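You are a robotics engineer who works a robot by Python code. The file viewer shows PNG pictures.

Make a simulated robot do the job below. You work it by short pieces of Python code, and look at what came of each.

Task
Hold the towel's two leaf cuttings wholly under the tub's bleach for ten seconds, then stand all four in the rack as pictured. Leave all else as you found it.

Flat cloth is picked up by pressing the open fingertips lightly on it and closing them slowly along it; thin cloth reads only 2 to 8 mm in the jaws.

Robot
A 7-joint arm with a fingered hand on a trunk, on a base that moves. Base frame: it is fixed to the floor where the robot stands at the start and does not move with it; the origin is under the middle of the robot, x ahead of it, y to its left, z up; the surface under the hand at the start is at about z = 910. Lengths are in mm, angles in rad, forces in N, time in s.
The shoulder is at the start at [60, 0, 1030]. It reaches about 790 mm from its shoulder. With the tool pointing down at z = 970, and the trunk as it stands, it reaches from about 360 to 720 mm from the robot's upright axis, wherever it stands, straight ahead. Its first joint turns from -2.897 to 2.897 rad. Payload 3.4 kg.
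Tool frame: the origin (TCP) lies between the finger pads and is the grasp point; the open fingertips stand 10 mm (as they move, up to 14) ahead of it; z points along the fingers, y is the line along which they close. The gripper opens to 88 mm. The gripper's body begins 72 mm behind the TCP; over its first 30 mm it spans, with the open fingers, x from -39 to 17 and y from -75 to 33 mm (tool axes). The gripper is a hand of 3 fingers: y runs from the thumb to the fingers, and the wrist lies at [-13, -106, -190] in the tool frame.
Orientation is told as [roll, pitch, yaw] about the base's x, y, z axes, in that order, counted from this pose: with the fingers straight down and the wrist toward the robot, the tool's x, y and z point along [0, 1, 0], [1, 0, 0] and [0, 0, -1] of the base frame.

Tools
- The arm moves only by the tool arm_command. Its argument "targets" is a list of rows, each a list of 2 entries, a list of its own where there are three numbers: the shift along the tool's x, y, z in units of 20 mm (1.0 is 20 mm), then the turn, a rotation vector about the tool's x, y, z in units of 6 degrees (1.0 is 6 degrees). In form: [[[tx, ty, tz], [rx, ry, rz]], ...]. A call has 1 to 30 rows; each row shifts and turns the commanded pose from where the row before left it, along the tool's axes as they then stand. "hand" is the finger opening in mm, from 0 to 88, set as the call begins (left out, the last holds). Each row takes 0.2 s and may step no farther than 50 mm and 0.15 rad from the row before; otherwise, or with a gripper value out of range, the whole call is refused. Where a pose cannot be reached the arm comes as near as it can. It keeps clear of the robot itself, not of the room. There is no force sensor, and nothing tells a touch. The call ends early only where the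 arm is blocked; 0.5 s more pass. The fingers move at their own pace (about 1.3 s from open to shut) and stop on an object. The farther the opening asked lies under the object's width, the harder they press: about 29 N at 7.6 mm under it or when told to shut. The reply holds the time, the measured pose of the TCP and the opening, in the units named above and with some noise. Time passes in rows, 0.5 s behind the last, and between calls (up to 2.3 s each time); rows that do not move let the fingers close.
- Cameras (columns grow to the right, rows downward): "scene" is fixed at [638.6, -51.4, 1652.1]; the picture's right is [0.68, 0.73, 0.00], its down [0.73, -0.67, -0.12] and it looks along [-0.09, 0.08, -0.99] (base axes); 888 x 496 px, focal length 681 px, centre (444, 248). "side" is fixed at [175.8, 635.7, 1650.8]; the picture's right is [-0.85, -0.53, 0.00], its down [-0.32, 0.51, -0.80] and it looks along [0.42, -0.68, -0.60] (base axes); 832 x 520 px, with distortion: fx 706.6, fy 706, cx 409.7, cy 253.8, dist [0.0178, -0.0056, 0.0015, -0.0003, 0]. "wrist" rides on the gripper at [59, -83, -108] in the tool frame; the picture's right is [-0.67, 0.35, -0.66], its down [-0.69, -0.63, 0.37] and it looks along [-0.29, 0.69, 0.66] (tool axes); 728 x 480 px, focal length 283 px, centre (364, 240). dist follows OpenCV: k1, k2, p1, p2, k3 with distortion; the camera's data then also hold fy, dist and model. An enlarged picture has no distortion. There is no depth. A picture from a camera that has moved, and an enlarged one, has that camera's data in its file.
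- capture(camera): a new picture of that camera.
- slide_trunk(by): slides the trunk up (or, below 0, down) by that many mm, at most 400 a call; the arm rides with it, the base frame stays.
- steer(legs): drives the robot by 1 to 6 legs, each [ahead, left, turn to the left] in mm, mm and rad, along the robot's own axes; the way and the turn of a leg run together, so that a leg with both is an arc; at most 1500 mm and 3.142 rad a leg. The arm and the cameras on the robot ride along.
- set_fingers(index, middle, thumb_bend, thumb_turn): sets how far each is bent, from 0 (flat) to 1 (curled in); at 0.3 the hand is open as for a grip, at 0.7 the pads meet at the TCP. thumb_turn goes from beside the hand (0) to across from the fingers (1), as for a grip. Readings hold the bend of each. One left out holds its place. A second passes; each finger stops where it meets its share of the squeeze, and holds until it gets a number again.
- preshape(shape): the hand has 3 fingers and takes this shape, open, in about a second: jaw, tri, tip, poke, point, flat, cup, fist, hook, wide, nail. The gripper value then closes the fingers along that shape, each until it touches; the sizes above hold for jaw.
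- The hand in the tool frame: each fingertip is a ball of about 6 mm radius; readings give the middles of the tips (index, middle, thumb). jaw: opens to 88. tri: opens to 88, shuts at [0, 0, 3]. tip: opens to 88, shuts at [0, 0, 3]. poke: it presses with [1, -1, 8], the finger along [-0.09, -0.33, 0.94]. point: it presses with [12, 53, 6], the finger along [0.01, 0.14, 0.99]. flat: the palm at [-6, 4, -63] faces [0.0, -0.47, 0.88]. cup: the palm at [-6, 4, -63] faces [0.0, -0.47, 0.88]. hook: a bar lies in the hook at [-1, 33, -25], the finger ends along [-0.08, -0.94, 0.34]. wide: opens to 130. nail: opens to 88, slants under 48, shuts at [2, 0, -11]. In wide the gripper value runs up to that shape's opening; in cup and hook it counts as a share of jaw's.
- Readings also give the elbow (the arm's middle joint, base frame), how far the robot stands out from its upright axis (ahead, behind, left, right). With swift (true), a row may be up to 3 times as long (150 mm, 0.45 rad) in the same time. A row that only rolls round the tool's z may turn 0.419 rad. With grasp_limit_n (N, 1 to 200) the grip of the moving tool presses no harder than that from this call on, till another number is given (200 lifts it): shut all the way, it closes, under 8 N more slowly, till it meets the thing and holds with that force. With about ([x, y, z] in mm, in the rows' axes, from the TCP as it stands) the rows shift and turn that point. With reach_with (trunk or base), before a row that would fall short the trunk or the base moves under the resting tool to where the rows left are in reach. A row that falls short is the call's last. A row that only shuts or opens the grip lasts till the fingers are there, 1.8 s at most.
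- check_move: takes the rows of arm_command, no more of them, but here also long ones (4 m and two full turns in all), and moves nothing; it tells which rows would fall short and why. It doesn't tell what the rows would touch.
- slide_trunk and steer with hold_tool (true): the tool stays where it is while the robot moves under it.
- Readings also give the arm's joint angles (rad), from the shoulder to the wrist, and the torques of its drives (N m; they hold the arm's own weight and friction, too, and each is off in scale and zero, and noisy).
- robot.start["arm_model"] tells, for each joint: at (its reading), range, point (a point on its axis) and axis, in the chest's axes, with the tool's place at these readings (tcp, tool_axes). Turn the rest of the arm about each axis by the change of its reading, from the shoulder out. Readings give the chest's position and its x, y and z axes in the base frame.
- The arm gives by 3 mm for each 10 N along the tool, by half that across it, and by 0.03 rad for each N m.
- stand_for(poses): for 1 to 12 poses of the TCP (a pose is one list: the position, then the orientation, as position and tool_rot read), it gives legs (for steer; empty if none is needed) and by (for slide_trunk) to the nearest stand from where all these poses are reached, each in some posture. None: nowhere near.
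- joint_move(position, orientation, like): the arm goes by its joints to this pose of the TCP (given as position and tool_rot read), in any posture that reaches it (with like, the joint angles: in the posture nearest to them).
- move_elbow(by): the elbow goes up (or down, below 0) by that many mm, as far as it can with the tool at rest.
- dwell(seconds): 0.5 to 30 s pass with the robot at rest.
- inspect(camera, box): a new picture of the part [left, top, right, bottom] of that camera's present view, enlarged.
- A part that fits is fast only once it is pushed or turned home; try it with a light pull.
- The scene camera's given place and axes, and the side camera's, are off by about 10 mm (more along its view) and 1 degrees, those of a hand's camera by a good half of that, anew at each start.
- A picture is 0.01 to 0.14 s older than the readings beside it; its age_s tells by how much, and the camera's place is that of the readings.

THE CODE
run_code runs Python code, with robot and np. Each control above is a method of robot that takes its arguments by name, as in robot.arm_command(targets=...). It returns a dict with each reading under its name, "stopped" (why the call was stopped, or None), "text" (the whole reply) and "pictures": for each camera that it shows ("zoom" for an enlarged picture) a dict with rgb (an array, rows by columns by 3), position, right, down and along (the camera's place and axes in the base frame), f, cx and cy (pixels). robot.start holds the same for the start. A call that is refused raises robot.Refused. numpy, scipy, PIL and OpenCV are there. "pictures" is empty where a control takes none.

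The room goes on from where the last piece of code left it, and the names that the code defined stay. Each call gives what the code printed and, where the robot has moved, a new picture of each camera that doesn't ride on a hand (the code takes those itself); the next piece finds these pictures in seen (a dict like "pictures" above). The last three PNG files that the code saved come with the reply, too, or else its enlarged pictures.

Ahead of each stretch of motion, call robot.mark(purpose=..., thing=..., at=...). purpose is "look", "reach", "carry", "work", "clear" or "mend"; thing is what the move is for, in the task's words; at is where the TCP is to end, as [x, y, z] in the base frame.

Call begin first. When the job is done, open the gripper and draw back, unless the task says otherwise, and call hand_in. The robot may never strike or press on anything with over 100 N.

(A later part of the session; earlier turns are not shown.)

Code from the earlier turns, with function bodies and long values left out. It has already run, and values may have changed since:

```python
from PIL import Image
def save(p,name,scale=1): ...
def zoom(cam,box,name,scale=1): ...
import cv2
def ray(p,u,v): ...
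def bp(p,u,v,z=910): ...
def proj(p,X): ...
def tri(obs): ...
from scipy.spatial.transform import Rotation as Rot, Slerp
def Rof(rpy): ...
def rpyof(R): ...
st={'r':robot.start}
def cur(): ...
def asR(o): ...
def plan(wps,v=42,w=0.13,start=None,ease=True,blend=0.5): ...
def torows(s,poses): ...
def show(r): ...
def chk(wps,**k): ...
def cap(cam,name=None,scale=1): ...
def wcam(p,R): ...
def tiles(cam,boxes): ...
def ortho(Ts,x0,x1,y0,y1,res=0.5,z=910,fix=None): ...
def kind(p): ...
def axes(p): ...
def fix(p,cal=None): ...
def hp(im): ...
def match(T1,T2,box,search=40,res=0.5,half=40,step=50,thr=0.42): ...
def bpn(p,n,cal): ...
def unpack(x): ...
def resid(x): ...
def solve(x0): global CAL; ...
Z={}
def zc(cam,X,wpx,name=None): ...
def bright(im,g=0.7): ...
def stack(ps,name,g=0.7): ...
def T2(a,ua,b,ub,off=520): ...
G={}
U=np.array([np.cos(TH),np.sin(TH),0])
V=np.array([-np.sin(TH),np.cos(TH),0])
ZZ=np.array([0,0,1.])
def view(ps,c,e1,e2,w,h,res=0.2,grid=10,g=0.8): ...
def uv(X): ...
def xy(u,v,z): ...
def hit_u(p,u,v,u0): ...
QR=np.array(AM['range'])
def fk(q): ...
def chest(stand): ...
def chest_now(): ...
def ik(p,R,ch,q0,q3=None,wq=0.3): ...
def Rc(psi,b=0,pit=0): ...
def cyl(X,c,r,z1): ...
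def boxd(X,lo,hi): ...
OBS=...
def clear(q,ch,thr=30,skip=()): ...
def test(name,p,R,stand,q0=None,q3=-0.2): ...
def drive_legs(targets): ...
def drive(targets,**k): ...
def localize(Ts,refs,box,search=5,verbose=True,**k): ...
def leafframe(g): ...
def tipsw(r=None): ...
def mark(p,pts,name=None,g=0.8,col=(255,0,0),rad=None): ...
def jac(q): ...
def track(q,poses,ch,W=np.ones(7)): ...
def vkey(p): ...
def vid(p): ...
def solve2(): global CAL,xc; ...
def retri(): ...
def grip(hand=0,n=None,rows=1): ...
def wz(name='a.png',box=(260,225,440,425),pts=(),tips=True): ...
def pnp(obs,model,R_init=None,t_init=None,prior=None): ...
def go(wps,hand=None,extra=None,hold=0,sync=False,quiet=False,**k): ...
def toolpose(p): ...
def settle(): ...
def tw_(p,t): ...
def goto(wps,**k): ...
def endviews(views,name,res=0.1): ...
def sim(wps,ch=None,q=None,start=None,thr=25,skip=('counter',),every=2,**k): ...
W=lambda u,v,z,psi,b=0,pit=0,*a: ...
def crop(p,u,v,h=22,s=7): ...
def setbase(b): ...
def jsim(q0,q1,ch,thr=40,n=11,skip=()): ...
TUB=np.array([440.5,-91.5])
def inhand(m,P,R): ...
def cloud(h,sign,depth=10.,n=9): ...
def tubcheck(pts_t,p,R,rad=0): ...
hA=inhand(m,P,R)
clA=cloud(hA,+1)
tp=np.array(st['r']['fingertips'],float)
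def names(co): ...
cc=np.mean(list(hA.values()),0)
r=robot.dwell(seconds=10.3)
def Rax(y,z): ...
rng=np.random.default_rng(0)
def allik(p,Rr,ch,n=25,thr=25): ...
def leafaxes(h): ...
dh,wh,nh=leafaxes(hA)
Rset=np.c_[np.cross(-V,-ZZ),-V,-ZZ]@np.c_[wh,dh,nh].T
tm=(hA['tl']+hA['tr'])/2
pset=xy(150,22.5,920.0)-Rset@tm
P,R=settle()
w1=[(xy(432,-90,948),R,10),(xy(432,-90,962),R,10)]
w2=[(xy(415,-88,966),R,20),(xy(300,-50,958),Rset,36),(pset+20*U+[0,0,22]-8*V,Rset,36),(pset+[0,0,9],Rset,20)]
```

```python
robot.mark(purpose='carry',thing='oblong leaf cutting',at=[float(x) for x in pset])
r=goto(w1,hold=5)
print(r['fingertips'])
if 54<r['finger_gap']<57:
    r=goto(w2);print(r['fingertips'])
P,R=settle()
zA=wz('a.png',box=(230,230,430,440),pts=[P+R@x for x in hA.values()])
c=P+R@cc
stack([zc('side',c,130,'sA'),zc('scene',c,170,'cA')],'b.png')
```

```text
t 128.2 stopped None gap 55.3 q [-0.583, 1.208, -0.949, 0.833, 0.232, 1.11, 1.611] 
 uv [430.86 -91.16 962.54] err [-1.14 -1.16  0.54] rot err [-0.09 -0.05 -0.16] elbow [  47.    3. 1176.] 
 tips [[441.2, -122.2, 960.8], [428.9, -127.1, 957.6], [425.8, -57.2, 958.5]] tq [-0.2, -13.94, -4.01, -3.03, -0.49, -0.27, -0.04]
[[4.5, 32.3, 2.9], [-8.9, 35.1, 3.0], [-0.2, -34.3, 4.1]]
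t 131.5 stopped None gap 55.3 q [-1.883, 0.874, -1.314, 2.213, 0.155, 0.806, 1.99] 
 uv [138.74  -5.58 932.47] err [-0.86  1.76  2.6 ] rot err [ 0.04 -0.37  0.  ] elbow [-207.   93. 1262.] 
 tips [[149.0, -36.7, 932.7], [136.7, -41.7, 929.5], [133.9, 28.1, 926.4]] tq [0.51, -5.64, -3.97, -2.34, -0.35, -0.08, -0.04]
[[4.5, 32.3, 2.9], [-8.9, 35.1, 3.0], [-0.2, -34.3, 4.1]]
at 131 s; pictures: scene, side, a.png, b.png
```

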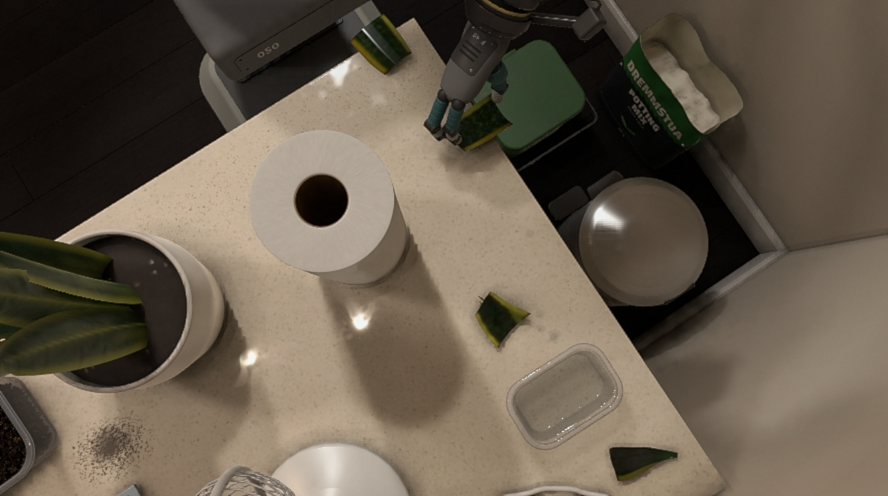

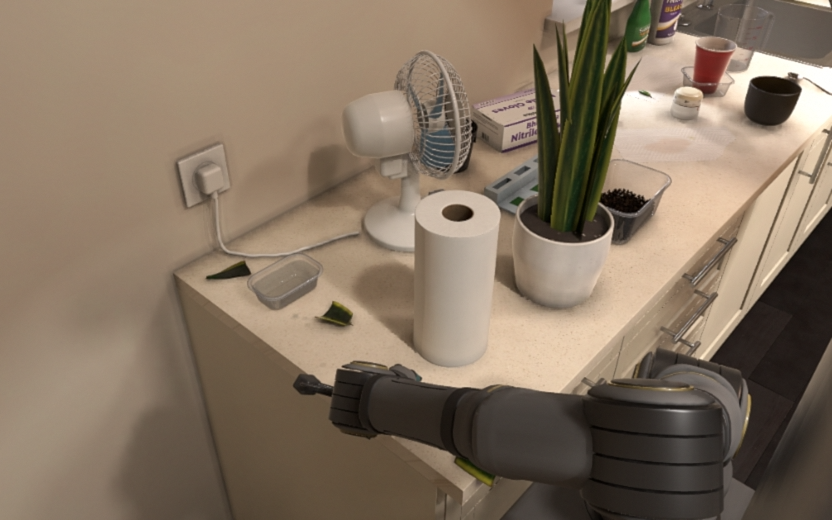

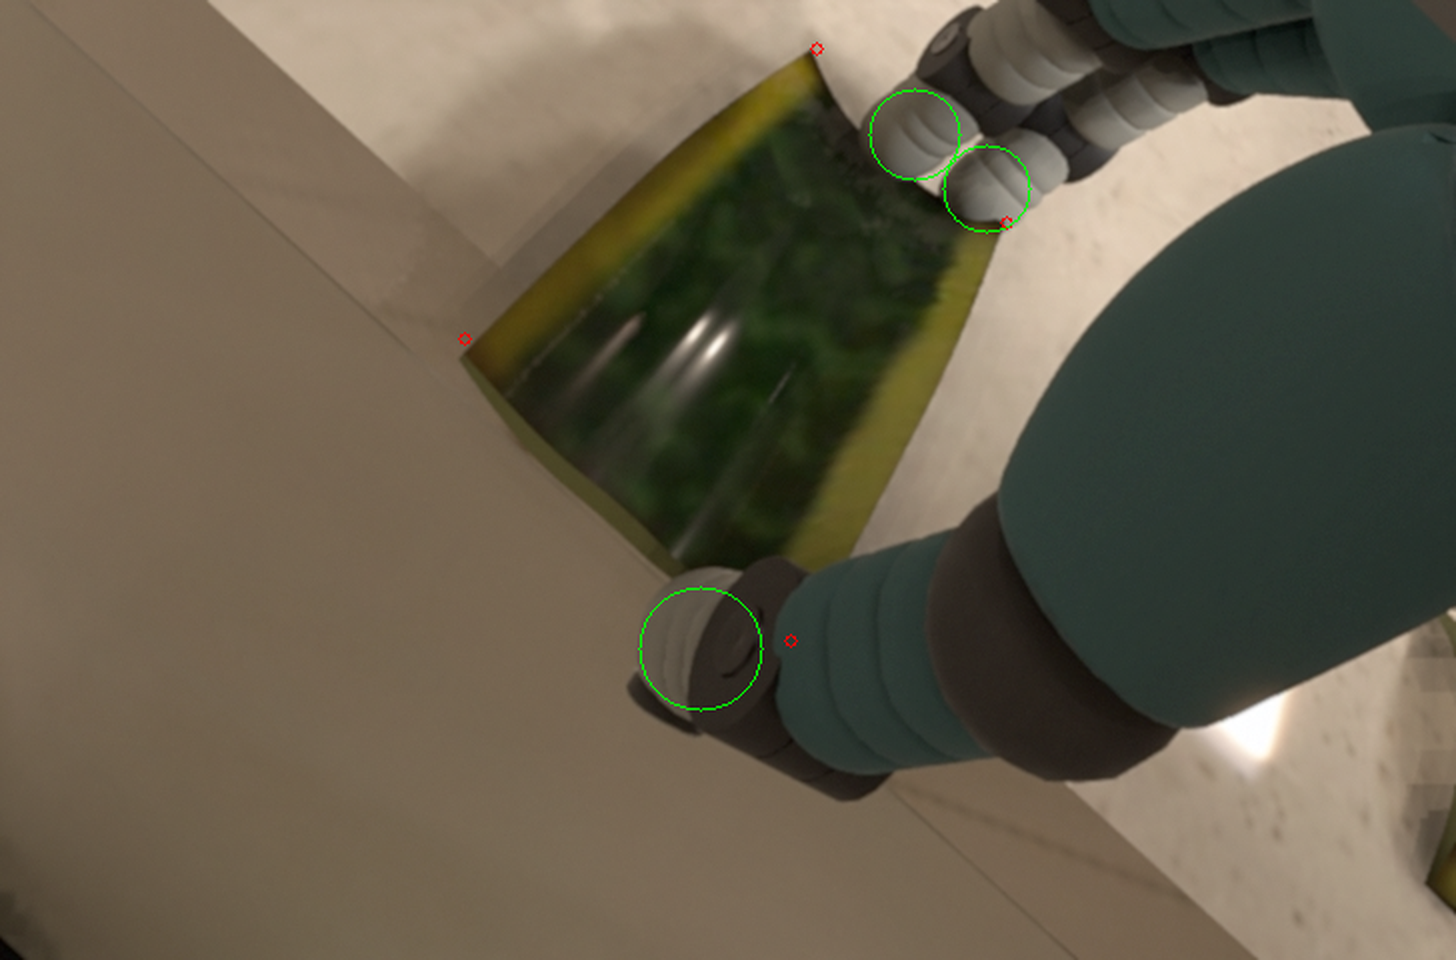

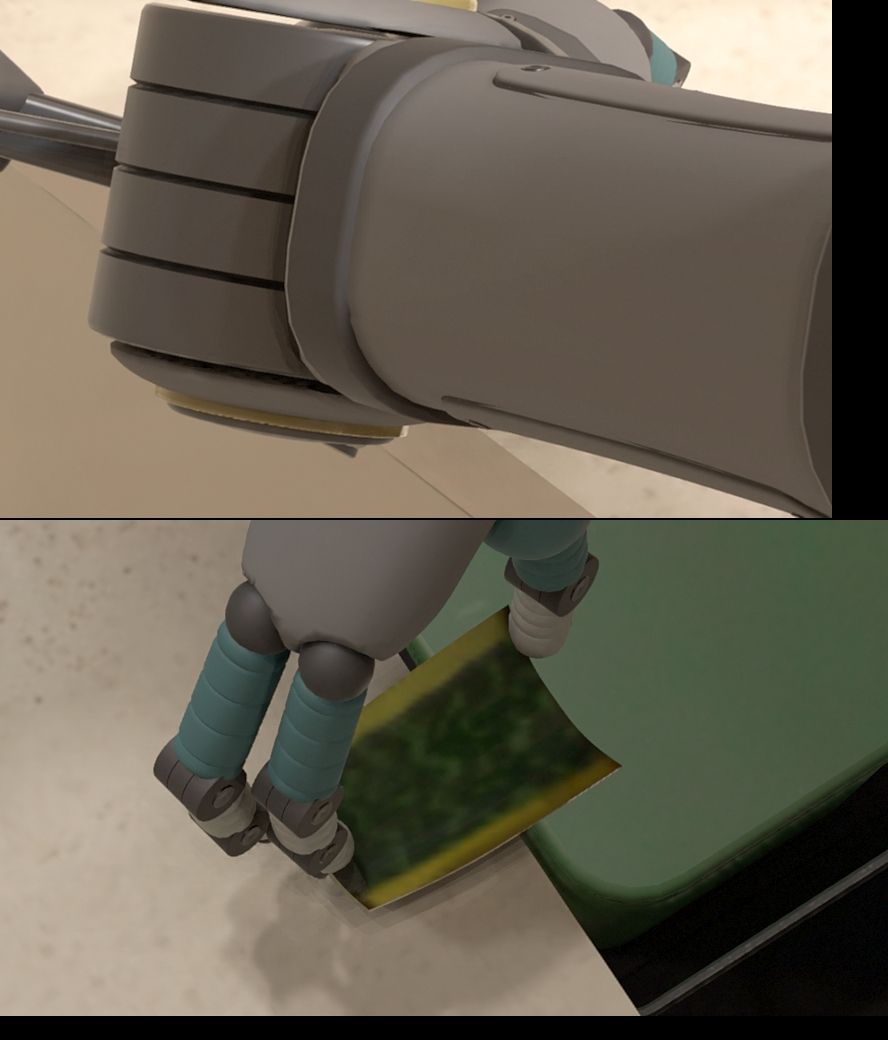

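```python
q_=fix(Z['cA'])
for px in [(640,1014-520),(527,838-520),(400,656-520)]: print('edge',uv(bp(q_,*px,910)))
for k,px in [('tr',(621,766-520)),('br',(372,909-520)),('tl',(508,606-520))]: print(k,uv(bp(q_,*px,(P+R@hA[k])[2])),uv(P+R@hA[k]))
```

```text
edge [212.44   3.58 910.  ]
edge [167.22   4.47 910.  ]
edge [118.84   3.54 910.  ]
tr [168.89  24.65 931.89] [169.96  24.23 931.89]
br [166.09 -35.79 931.67] [165.83 -37.52 931.67]
tl [127.27  23.81 931.55] [128.32  24.3  931.55]
at 131 s; pictures: none, as the robot has not moved
```

```python
P,R=settle()
r=goto([(xy(138.8,-7.3,921.6),R,6)])
P,R=settle();print(r['fingertips'])
zA=wz('a.png',box=(230,230,430,440),pts=[P+R@x for x in hA.values()])
print([uv(P+R@x).round(1).tolist() for x in hA.values()])
```

```text
t 132.4 stopped None gap 55.2 q [-1.855, 0.894, -1.278, 2.215, 0.173, 0.778, 1.995] 
 uv [139.01  -6.35 920.65] err [ 0.21  0.95 -0.95] rot err [ 0.03  0.04 -0.06] elbow [-200.   98. 1255.] 
 tips [[149.3, -37.4, 920.8], [137.0, -42.5, 917.7], [134.2, 27.3, 914.6]] tq [0.54, -5.73, -3.75, -1.56, -0.25, -0.12, 0.0]
[[4.5, 32.3, 2.9], [-8.9, 35.1, 3.0], [-0.2, -34.3, 4.1]]
[[132.7, -38.3, 919.7], [166.1, -38.3, 919.8], [128.6, 23.5, 919.7], [170.3, 23.4, 920.1]]
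at 132 s; pictures: scene, side, a.png
```

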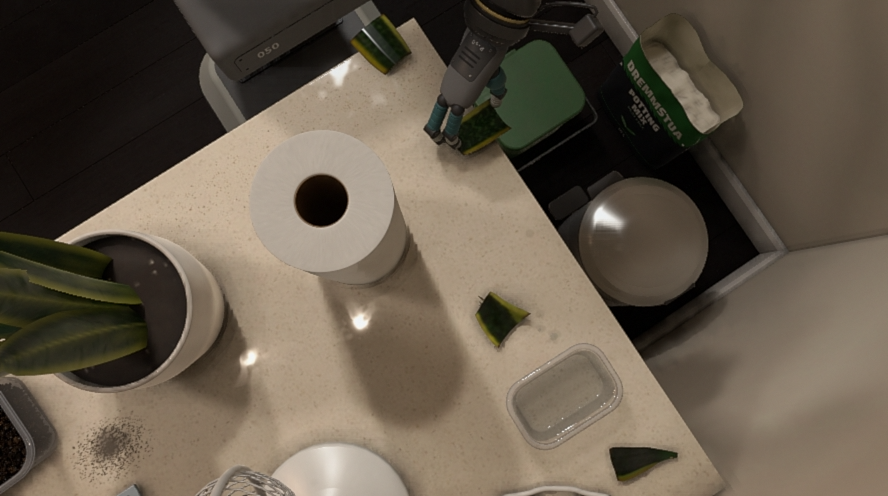

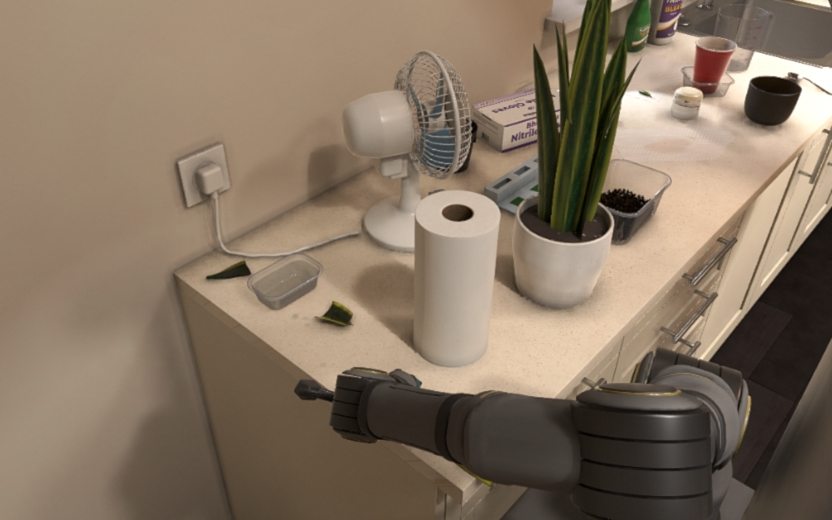

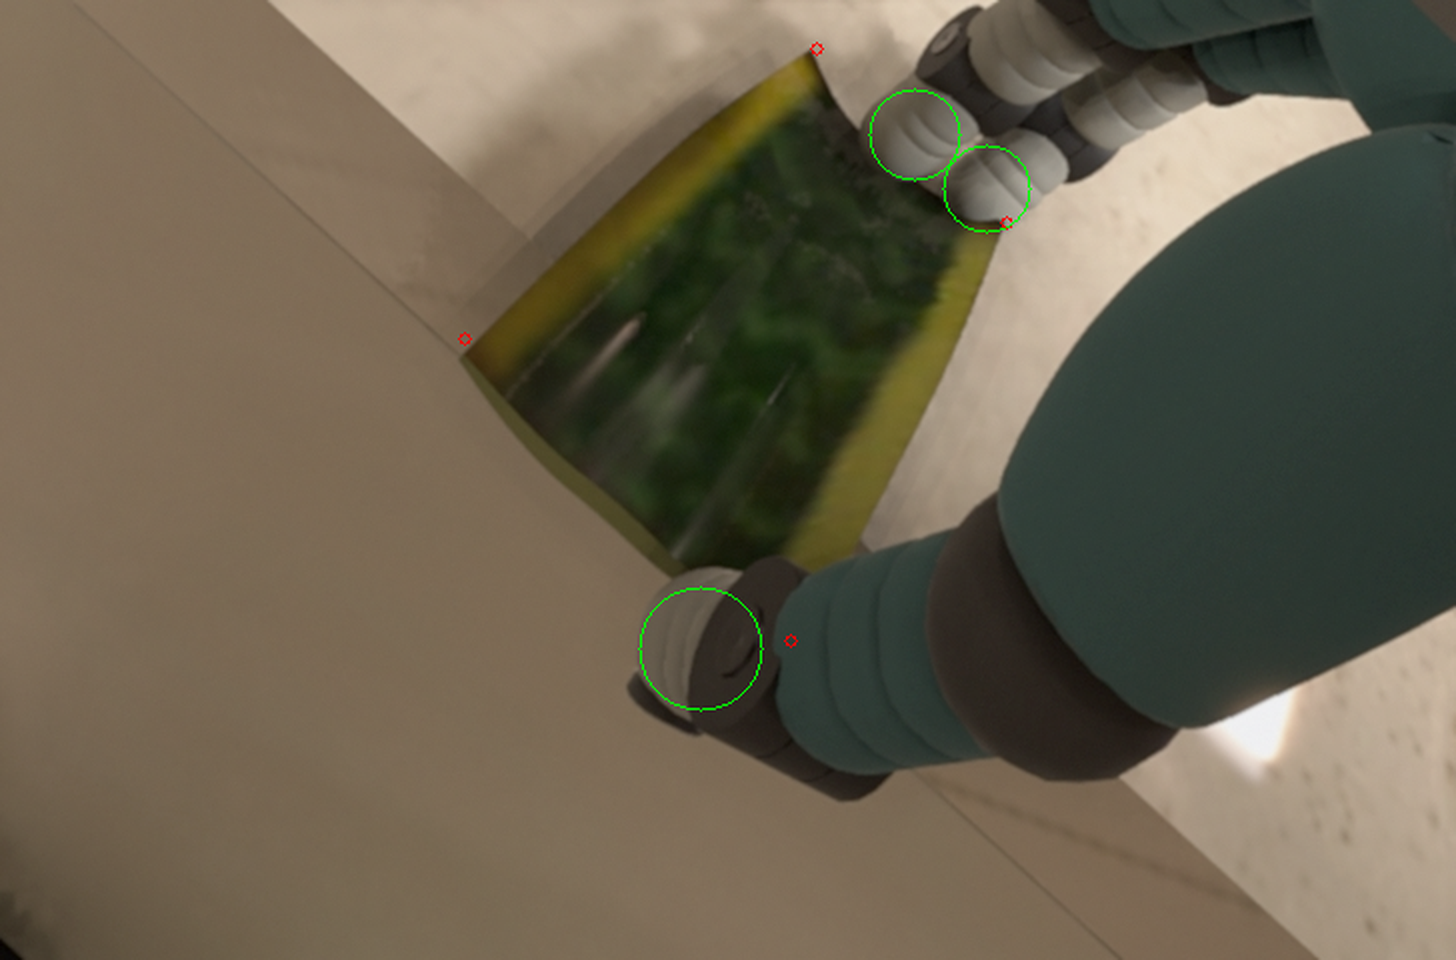

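```python
robot.mark(purpose='clear',thing='oblong leaf cutting',at=[float(x) for x in P+[0,0,30]])
r=grip(74,None,2)
P,R=settle()
zA=wz('a.png',box=(230,230,430,440),pts=[P+R@x for x in hA.values()])
cB=np.mean([G['B'][k] for k in ('tl','tr','bl','br')],0)
pa=zc('side',cB,70,'sB');pb=zc('scene',cB,130,'cB')
for p_ in (pa,pb):
    p_['m']=mark(p_,list(G['B'].values()))
Image.fromarray(np.vstack([np.pad(p_['m'],((0,520-p_['m'].shape[0]),(0,888-p_['m'].shape[1]),(0,0))) for p_ in (pa,pb)])).save('b.png')
```

```text
t 133.7 pos [525.7, 130.5, 919.1] rot [0.24, -0.058, -1.586] gap 74.7 stopped None 
 q [-1.854, 0.894, -1.276, 2.215, 0.173, 0.777, 1.995] elbow [209.6, 295.5, 1255.4] base [137.3, 96.2, -0.184] trunk [-572.0, 18.0]
[[5.1, 43.1, 4.7], [-8.9, 44.1, 2.9], [0.3, -43.6, 3.3]] [0.36, 0.36, 0.37, 0.98] [array([153.11, -49.47, 918.25]), array([139.45, -52.84, 916.73]), array([134.  ,  35.11, 913.44])]
at 134 s; pictures: scene, side, a.png, b.png
```

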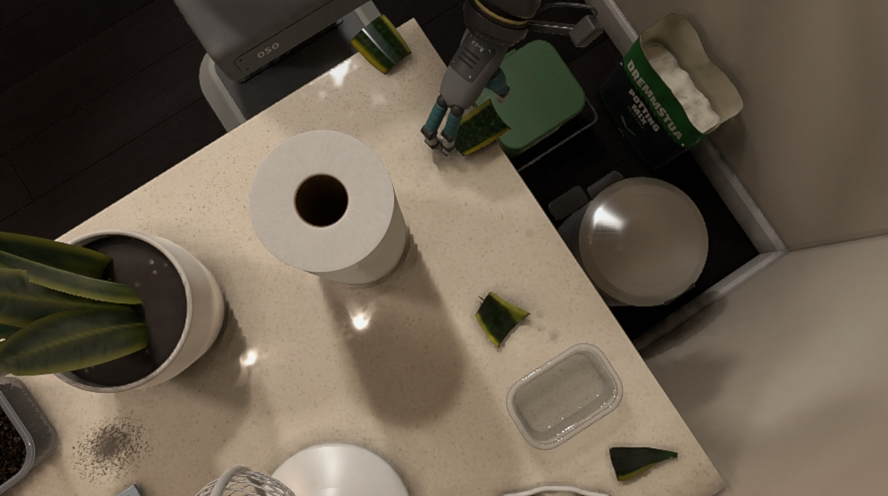

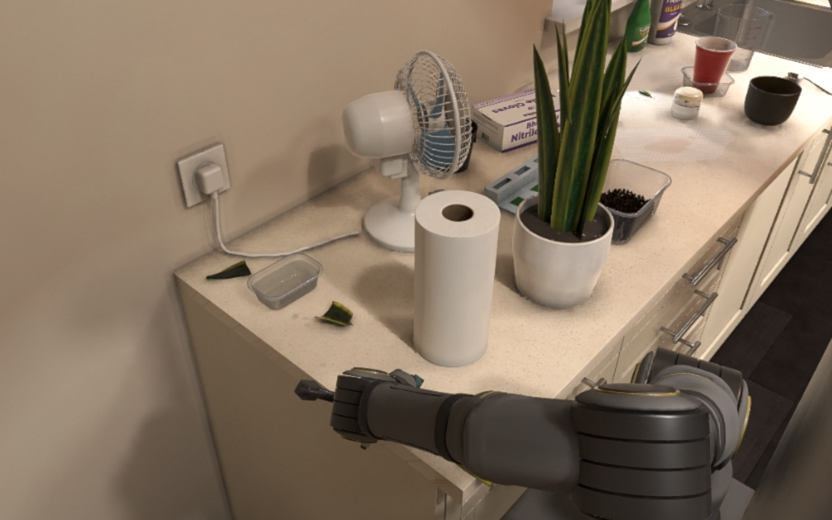

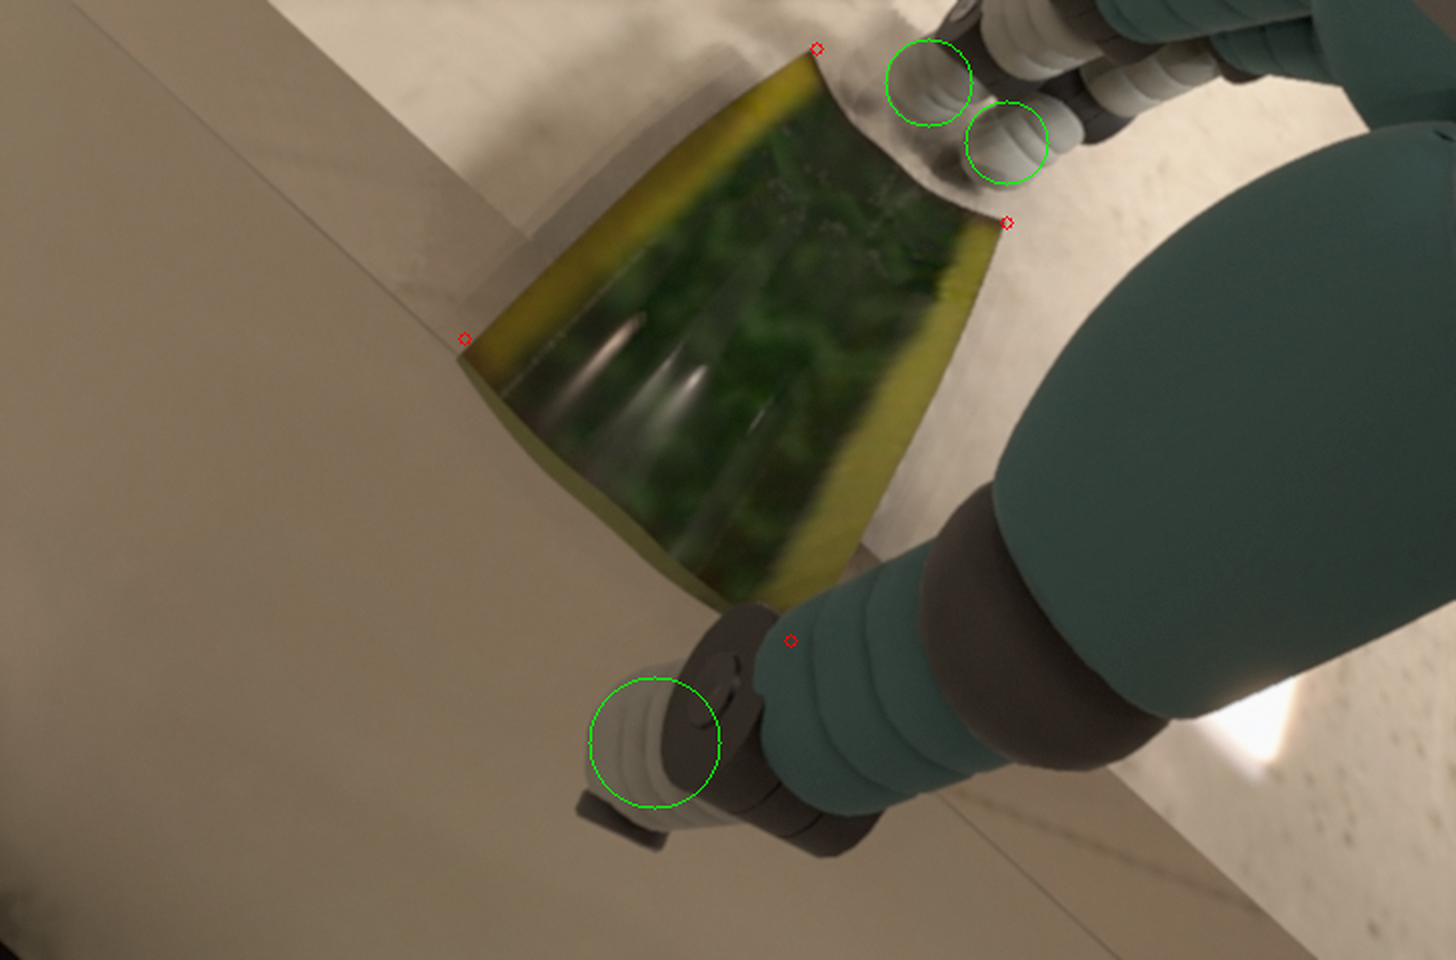

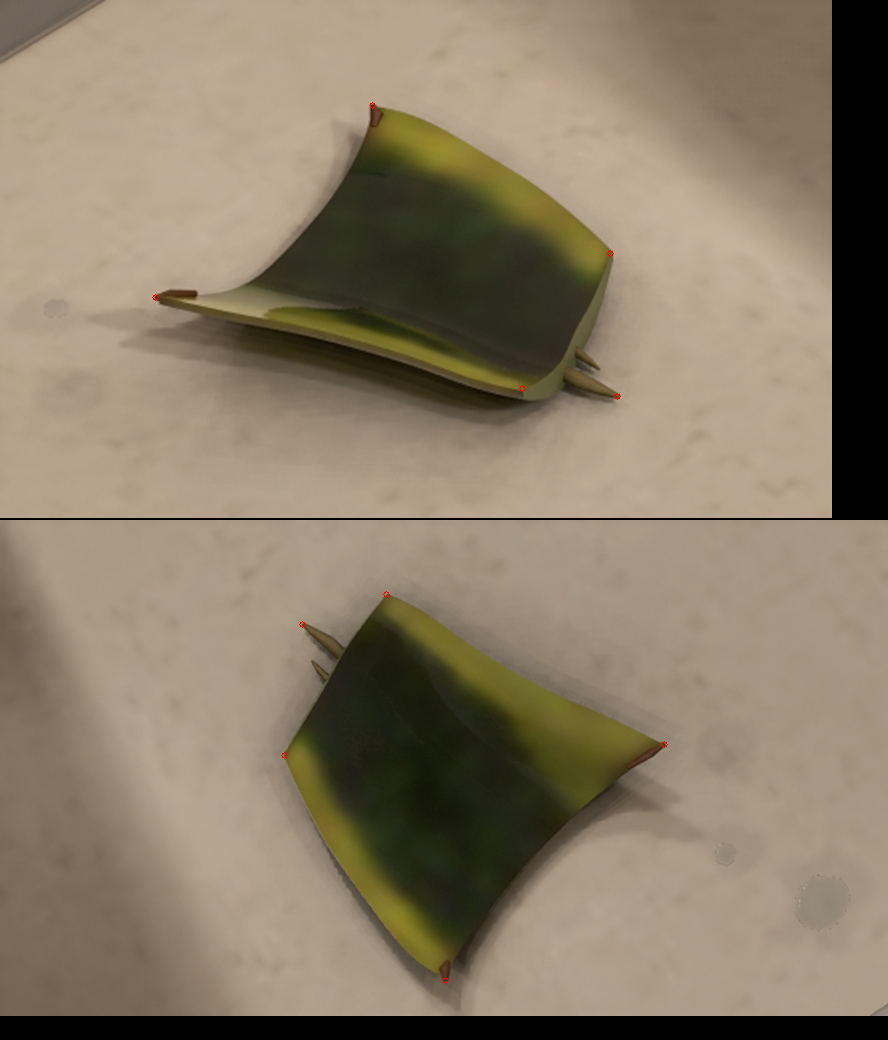

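```python
G['A2']={k:P+R@x for k,x in hA.items()}
def leafmask(p):
    im=cv2.GaussianBlur(p['rgb'].astype(np.float32),(0,0),1.0);r_,g_,b_=im[...,0],im[...,1],im[...,2]
    m=((b_/np.maximum(g_,1)<0.66)|(g_/np.maximum(r_,1)>0.97)).astype(np.uint8)
    m=cv2.morphologyEx(m,cv2.MORPH_CLOSE,np.ones((5,5),np.uint8))
    cs,_=cv2.findContours(m,cv2.RETR_EXTERNAL,cv2.CHAIN_APPROX_NONE);return max(cs,key=cv2.contourArea)[:,0,:].astype(float)+0.5
def seg(ct,a,b,via):
    i=np.argmin(np.linalg.norm(ct-a,axis=1));j=np.argmin(np.linalg.norm(ct-b,axis=1));k=np.argmin(np.linalg.norm(ct-via,axis=1));n=len(ct)
    idx=[(i+t)%n for t in range((j-i)%n+1)]
    if k not in idx: idx=[(i-t)%n for t in range((i-j)%n+1)]
    return ct[idx]
def edge3d(pa,ea,pb,eb,n=9):
    qa,qb=fix(pa),fix(pb);out=[]
    for i in np.linspace(0,len(ea)-1,n).astype(int):
        zs=np.arange(908,932,0.1);X=np.array([bp(qa,*ea[i],z) for z in zs]);px=np.array([proj(qb,x) for x in X])
        d=np.linalg.norm(px[:,None]-eb[None],axis=2).min(1);out.append(X[d.argmin()])
    return np.array(out)
cs_=leafmask(Z['sB']);cc_=leafmask(Z['cB'])
sR=seg(cs_,(372,105),(611,254),(480,155));sL=seg(cs_,(156,299),(522,397),(340,345))
cL=seg(cc_,(387,75),(664,224),(510,155));cR=seg(cc_,(285,235),(445,460),(360,372))
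eR=edge3d(Z['cB'],cR,Z['sB'],sR);eL=edge3d(Z['cB'],cL,Z['sB'],np.array([np.interp(np.linspace(156,522,300),[156,220,280,340,400,460,522],x) for x in ([156,220,280,340,400,460,522],[297,311,323,336,352,371,390])]).T)
print(np.array([uv(x) for x in eR]).round(1));print(np.array([uv(x) for x in eL]).round(1))
ims=[]
for p_,es in ((Z['sB'],(sR,sL)),(Z['cB'],(cR,cL))):
    im=p_['rgb'].copy()
    for e in es: im[e[::4,1].astype(int),e[::4,0].astype(int)]=(255,0,0)
    ims.append(np.pad(im,((0,520-im.shape[0]),(0,888-im.shape[1]),(0,0))))
Image.fromarray(np.vstack(ims)).save('a.png')
```

```text
[[ 320.3 -123.2  918. ]
 [ 325.1 -124.3  917.7]
 [ 330.4 -124.9  917.8]
 [ 335.5 -125.3  918. ]
 [ 341.1 -125.3  917.9]
 [ 346.9 -125.   918.2]
 [ 352.5 -124.7  918.2]
 [ 358.6 -123.7  918.3]
 [ 363.7 -121.5  918.2]]
[[308.2 -95.8 919.4]
 [313.1 -92.7 920.8]
 [319.4 -90.3 921.1]
 [325.2 -87.7 921.6]
 [331.  -85.  922. ]
 [336.1 -82.  922.5]
 [341.1 -78.7 923.2]
 [346.  -75.7 923.8]
 [351.4 -72.7 924.2]]
at 134 s; pictures: a.png
```

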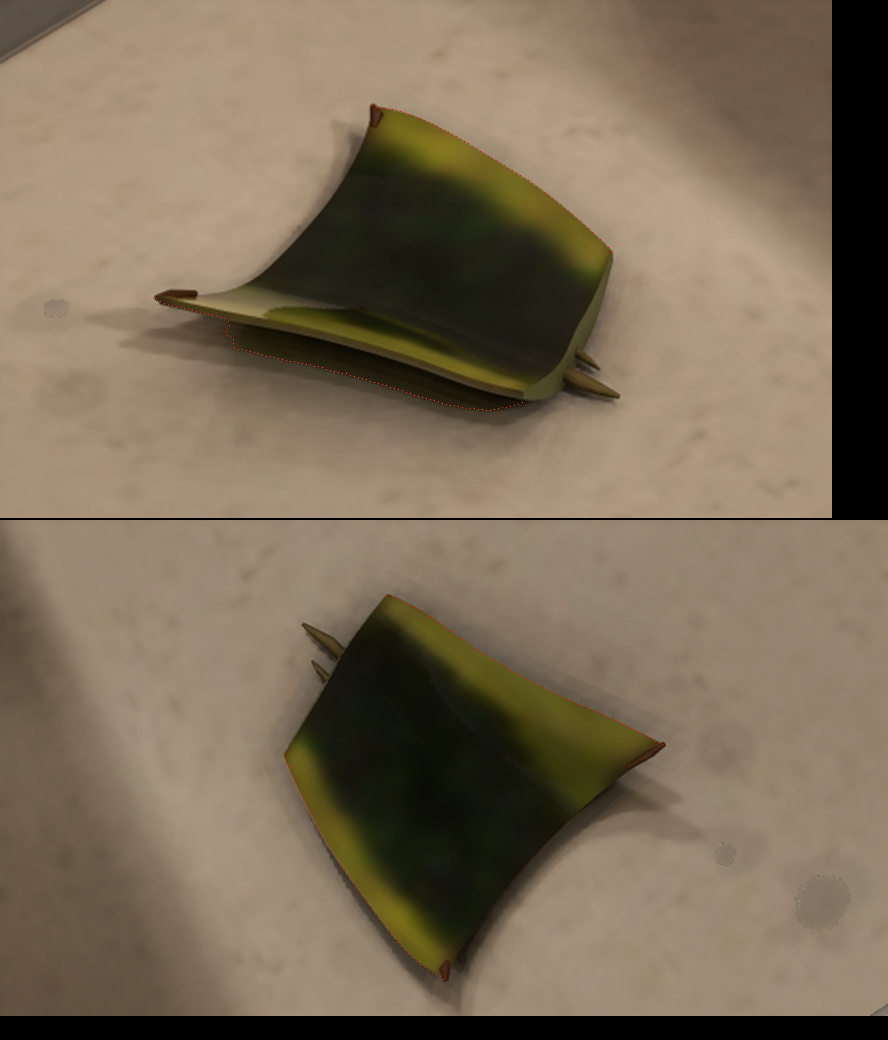

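```python
keel=np.array([(eL[i]+eR[i])/2 for i in range(9)]);keel[:,2]=910
q1=np.array([eL[i]*.75+eR[i]*.25 for i in range(9)]);q1[:,2]=912.5
q3=np.array([eL[i]*.25+eR[i]*.75 for i in range(9)]);q3[:,2]=911
cloudB=np.vstack([eL,eR,keel,q1,q3,[G['B']['root']]])
RB=Rc(-76,10,-2.7)
mid=(xy(330,-85.5,920.4)+xy(339.8,-125,917.9))/2
pB=mid-RB@np.array([0,0,3.2])
print(uv(pB),[uv(pB+RB@np.array(t)).round(1).tolist() for t in ([5,26,3.2],[-9,26,3.2],[0,-26,3.2],[-9,36,3.2])])
clB=np.array([RB.T@(x-pB) for x in cloudB])
fB=np.array([[5,26,3.2],[-9,26,3.2],[0,-26,3.2]]);fB=np.vstack([fB,fB+[[0,5,-16],[0,5,-16],[0,-5,-16]]])
def tubclear(pts_t,p,Rr,rad=0):
    X=np.array([uv(p+Rr@x) for x in pts_t]);a=np.radians(-0.8);d=X[:,:2]-TUB;du=d[:,0]*np.cos(a)+d[:,1]*np.sin(a);dv=-d[:,0]*np.sin(a)+d[:,1]*np.cos(a)
    hw=np.interp(X[:,2],[913,936,944],[26,31,33]);hl=np.interp(X[:,2],[913,936,944],[45.5,51.5,52.5]);rc=16
    ex,ey=np.abs(du)-(hw-rc),np.abs(dv)-(hl-rc)
    sd=rc-(np.hypot(np.maximum(ex,0),np.maximum(ey,0))+np.minimum(np.maximum(ex,ey),0))
    return (sd-rad)[X[:,2]<946+rad].min(),X[:,2].min()-rad,X[:,2].max()+rad
from scipy.optimize import minimize
for psi in (-105,-95,-90,-85,-80,-75,-70,-60,-50,-40,-30,-20,-10):
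    Rd=Rc(psi,10,-2.7)
    f_=lambda x:-min(tubclear(clB,xy(x[0],x[1],928),Rd)[0],tubclear(fB[:3],xy(x[0],x[1],928),Rd,6)[0],tubclear(fB[3:],xy(x[0],x[1],928),Rd,8.5)[0])
    s=minimize(f_,[440,-91],method='Nelder-Mead',options=dict(initial_simplex=[[440,-91],[443,-91],[440,-95]]))
    p=xy(*s.x,928);wr=uv(p+Rd@np.array([-13,-106,-190.]))
    print(psi,s.x.round(1),round(-s.fun,1),np.round(tubclear(clB,p,Rd),1),'wrist dist',np.linalg.norm(wr-[-176,-111,1097]).round())
```

```text
[ 334.4  -105.53  922.3 ] [[346.2, -129.2, 918.8], [332.8, -132.5, 916.4], [328.4, -80.1, 920.4], [335.3, -142.2, 915.9]]
-105 [440.6 -94.1] -0.9 [ -0.9 915.7 929.9] wrist dist 609.0
-95 [442.6 -91.7] -0.4 [ -0.4 915.7 929.9] wrist dist 593.0
-90 [443.  -91.5] -0.4 [ -0.4 915.7 929.9] wrist dist 584.0
-85 [442.7 -94.1] -0.8 [ -0.8 915.7 929.9] wrist dist 575.0
-80 [442.  -93.1] -1.5 [ -1.5 915.7 929.9] wrist dist 566.0
-75 [441.1 -94.8] -2.1 [ -2.1 915.7 929.9] wrist dist 556.0
-70 [440.3 -92.6] -2.4 [ -2.4 915.7 929.9] wrist dist 548.0
-60 [438.6 -91.9] -2.4 [ -2.4 915.7 929.9] wrist dist 532.0
-50 [437.5 -92.3] -2.1 [ -2.1 915.7 929.9] wrist dist 520.0
-40 [438.7 -91.6] -2.9 [ -2.9 915.7 929.9] wrist dist 513.0
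-30 [439.6 -90.6] -4.6 [ -2.5 915.7 929.9] wrist dist 510.0
-20 [439.6 -92.2] -6.4 [ -0.2 915.7 929.9] wrist dist 509.0
-10 [439.6 -90.6] -7.2 [  3.  915.7 929.9] wrist dist 513.0
at 134 s; pictures: none, as the robot has not moved
```

```python
SH=np.array([-176,-111,1097.])
def dipcost(x,cl,fg,ret=False,top=933.5):
    p=xy(x[0],x[1],x[2]);Rd=Rc(x[3],x[4],x[5])
    a_,z0_,z1_=tubclear(cl,p,Rd);b_,z2_,_=tubclear(fg[:len(fg)//2],p,Rd,6.3);c2=tubclear(fg[len(fg)//2:],p,Rd,8.5)[0]
    wd=np.linalg.norm(uv(p+Rd@np.array([-13,-106,-190.]))-SH)
    if ret: return np.round([a_,b_,c2,z0_,z1_,z2_,wd],1).tolist()
    return -min(a_,b_,c2)+2*max(0,z1_-top)+2*max(0,914.5-min(z0_,z2_))+0.5*max(0,wd-566)
for bpick in (10,15,20):
    RB=Rc(-76,bpick,-2.7);pB=mid-RB@np.array([0,0,3.2]);clB=np.array([RB.T@(x-pB) for x in cloudB])
    for psi in (-90,-70,-50,-35):
        best=None
        for b0 in (0,12):
            x0=np.array([441,-92,930,psi,b0,-5.])
            s=minimize(dipcost,x0,args=(clB,fB),method='Nelder-Mead',options=dict(initial_simplex=np.vstack([x0,x0+np.diag([3,3,2,5,5,5])]),maxfev=900))
            if best is None or s.fun<best.fun: best=s
        print(bpick,best.x.round(1).tolist(),round(-best.fun,1),dipcost(best.x,clB,fB,True))
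```

```text
10 [442.0, -97.0, 930.4, -85.8, 19.0, 5.8] 0.3 [0.3, 10.5, 7.7, 914.6, 933.5, 918.7, 554.7]
10 [442.5, -84.2, 932.1, -86.7, 16.5, 4.3] 0.5 [0.5, 9.9, 4.9, 917.5, 933.5, 920.8, 566.0]
10 [437.8, -93.7, 935.3, -55.1, 6.6, 2.1] -0.4 [-0.4, 6.2, 2.3, 921.4, 933.5, 924.8, 529.2]
10 [437.5, -100.6, 935.5, -49.7, 7.5, 3.5] -0.4 [-0.4, 4.3, -0.3, 922.0, 933.5, 924.5, 515.5]
15 [441.9, -105.0, 932.4, -90.8, 20.5, 4.5] 0.6 [0.6, 3.5, 0.6, 918.3, 933.5, 921.2, 558.8]
15 [442.7, -92.2, 934.7, -85.7, 15.1, 4.1] 0.9 [0.9, 14.7, 12.3, 922.3, 933.5, 923.5, 566.0]
15 [437.6, -94.7, 935.4, -55.0, 12.0, 3.1] -0.3 [-0.3, 6.4, 1.3, 921.7, 933.5, 924.6, 512.2]
15 [437.9, -85.1, 935.2, -55.3, 13.6, 3.9] -0.3 [-0.3, 6.8, 1.3, 922.2, 933.5, 924.1, 509.4]
20 [442.8, -97.1, 935.3, -88.1, 16.3, 2.6] 1.3 [1.3, 11.9, 7.5, 921.4, 933.5, 924.5, 565.0]
20 [442.6, -99.2, 935.4, -89.4, 17.0, 3.2] 1.3 [1.3, 9.9, 5.8, 921.8, 933.5, 924.6, 565.9]
20 [437.0, -103.7, 935.3, -54.2, 16.3, 2.6] -0.5 [-0.5, 5.9, -0.2, 921.4, 933.5, 924.5, 497.8]
20 [437.4, -85.4, 935.0, -53.9, 16.2, 1.7] -0.5 [-0.5, 5.8, -0.2, 921.1, 933.5, 923.9, 501.8]
at 134 s; pictures: none, as the robot has not moved
```

```python
ct=xy(440.5,-91.5,936.3)
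zc('scene',ct,200,'cT');zc('side',ct,110,'sT')
Image.fromarray(np.hstack([view([Z['cT']],ct,-V,U,130,90,0.125,5),])).save('a.png')
Image.fromarray(np.hstack([view([Z['sT']],ct,-V,U,130,90,0.125,5),])).save('b.png')
Image.fromarray(bright(Z['sT']['rgb'],0.8)).resize((1456,910),Image.LANCZOS).save('c.png')
```

```text
at 134 s; pictures: a.png, b.png, c.png
```

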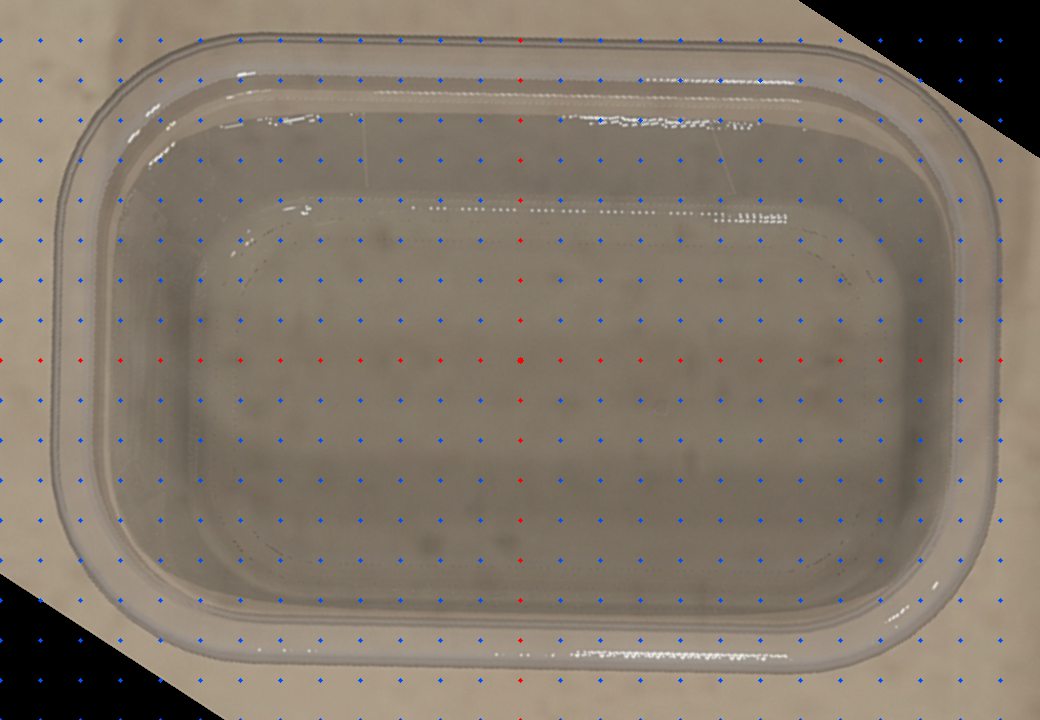

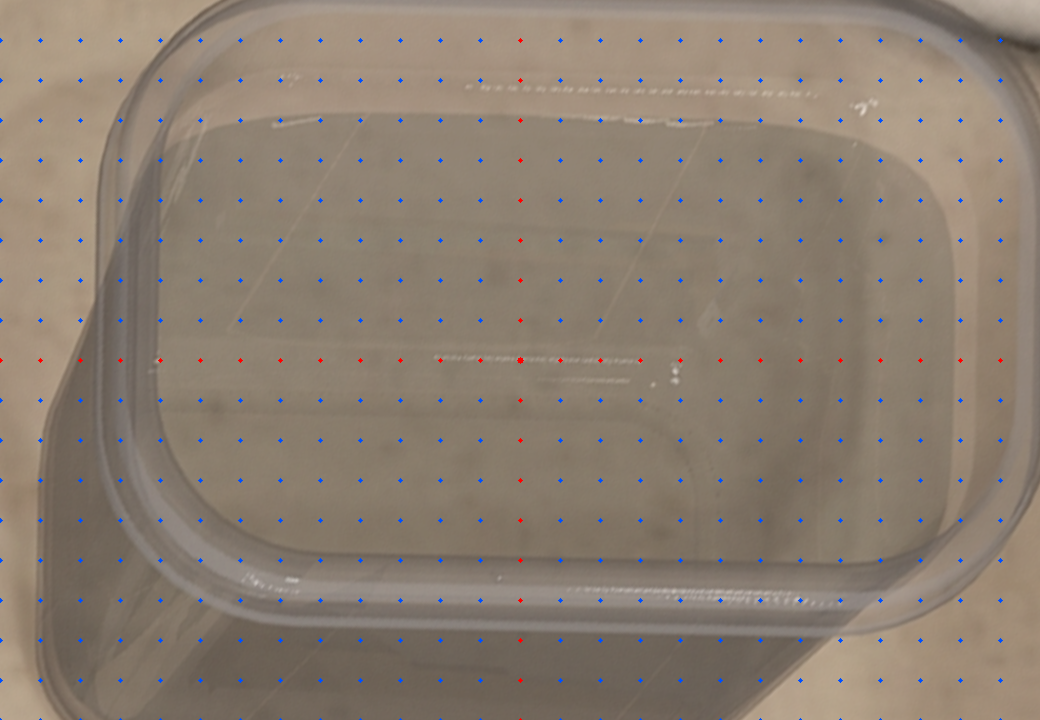

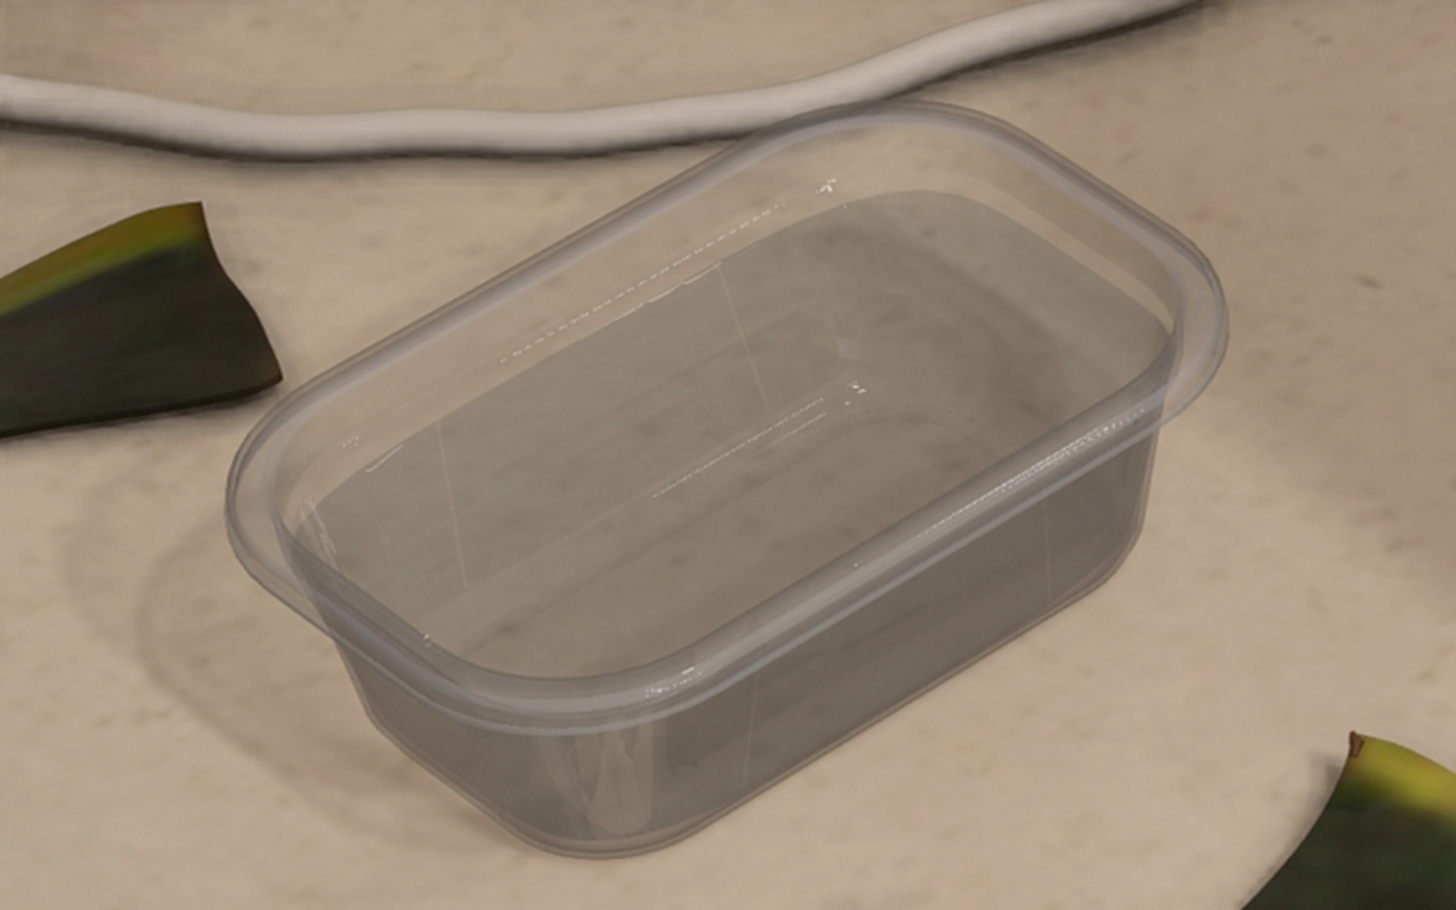

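```python
TUB=np.array([440.1,-92.6])
RB=Rc(-74.5,11,-2.7)
mid=(xy(329.6,-85.7,920.5)+xy(340.5,-125.2,918.0))/2
pB=mid-RB@np.array([0,0,3.2])
print(uv(pB),[uv(pB+RB@np.array(t)).round(1).tolist() for t in ([5,26,3.2],[-9,26,3.2],[0,-26,3.2],[-9,35,3.2])])
P,R=settle()
w=[(P+[0,0,26],R,16),(xy(230,-50,958),RB,40),(pB+[0,0,30]-12*U,RB,40),(pB+[0,0,18],RB,20)]
sim(w,every=0)
robot.mark(purpose='reach',thing='rooted leaf cutting',at=[float(x) for x in pB])
r=goto(w[:1],ease=False) if False else None
r=goto(w)
zB=wz('a.png',box=(230,200,450,420),pts=list(eL)+list(eR)+[G['B']['root']])
```

```text
[ 334.5  -105.76  922.39] [[346.9, -129.1, 919.0], [333.7, -132.8, 916.3], [327.9, -80.5, 920.5], [336.2, -141.4, 915.9]]
rows 9 maxerr 0.0 max dq [0.2  0.06 0.08 0.13 0.03 0.05 0.13] worst {} end [-0.9, 0.9, -0.99, 1.6, 0.19, 0.71, 1.45]
t 136.1 stopped None gap 74.8 q [-0.895, 0.906, -0.988, 1.597, 0.201, 0.714, 1.447] 
 uv [ 335.52 -105.73  938.27] err [ 1.02  0.03 -2.12] rot err [0.16 0.25 0.03] elbow [ -20.   38. 1247.] 
 tips [[353.0, -145.3, 932.5], [339.4, -149.0, 932.3], [324.3, -63.5, 937.2]] tq [0.22, -9.65, -4.16, -2.97, -0.21, -0.31, 0.05]
at 136 s; pictures: scene, side, a.png
```

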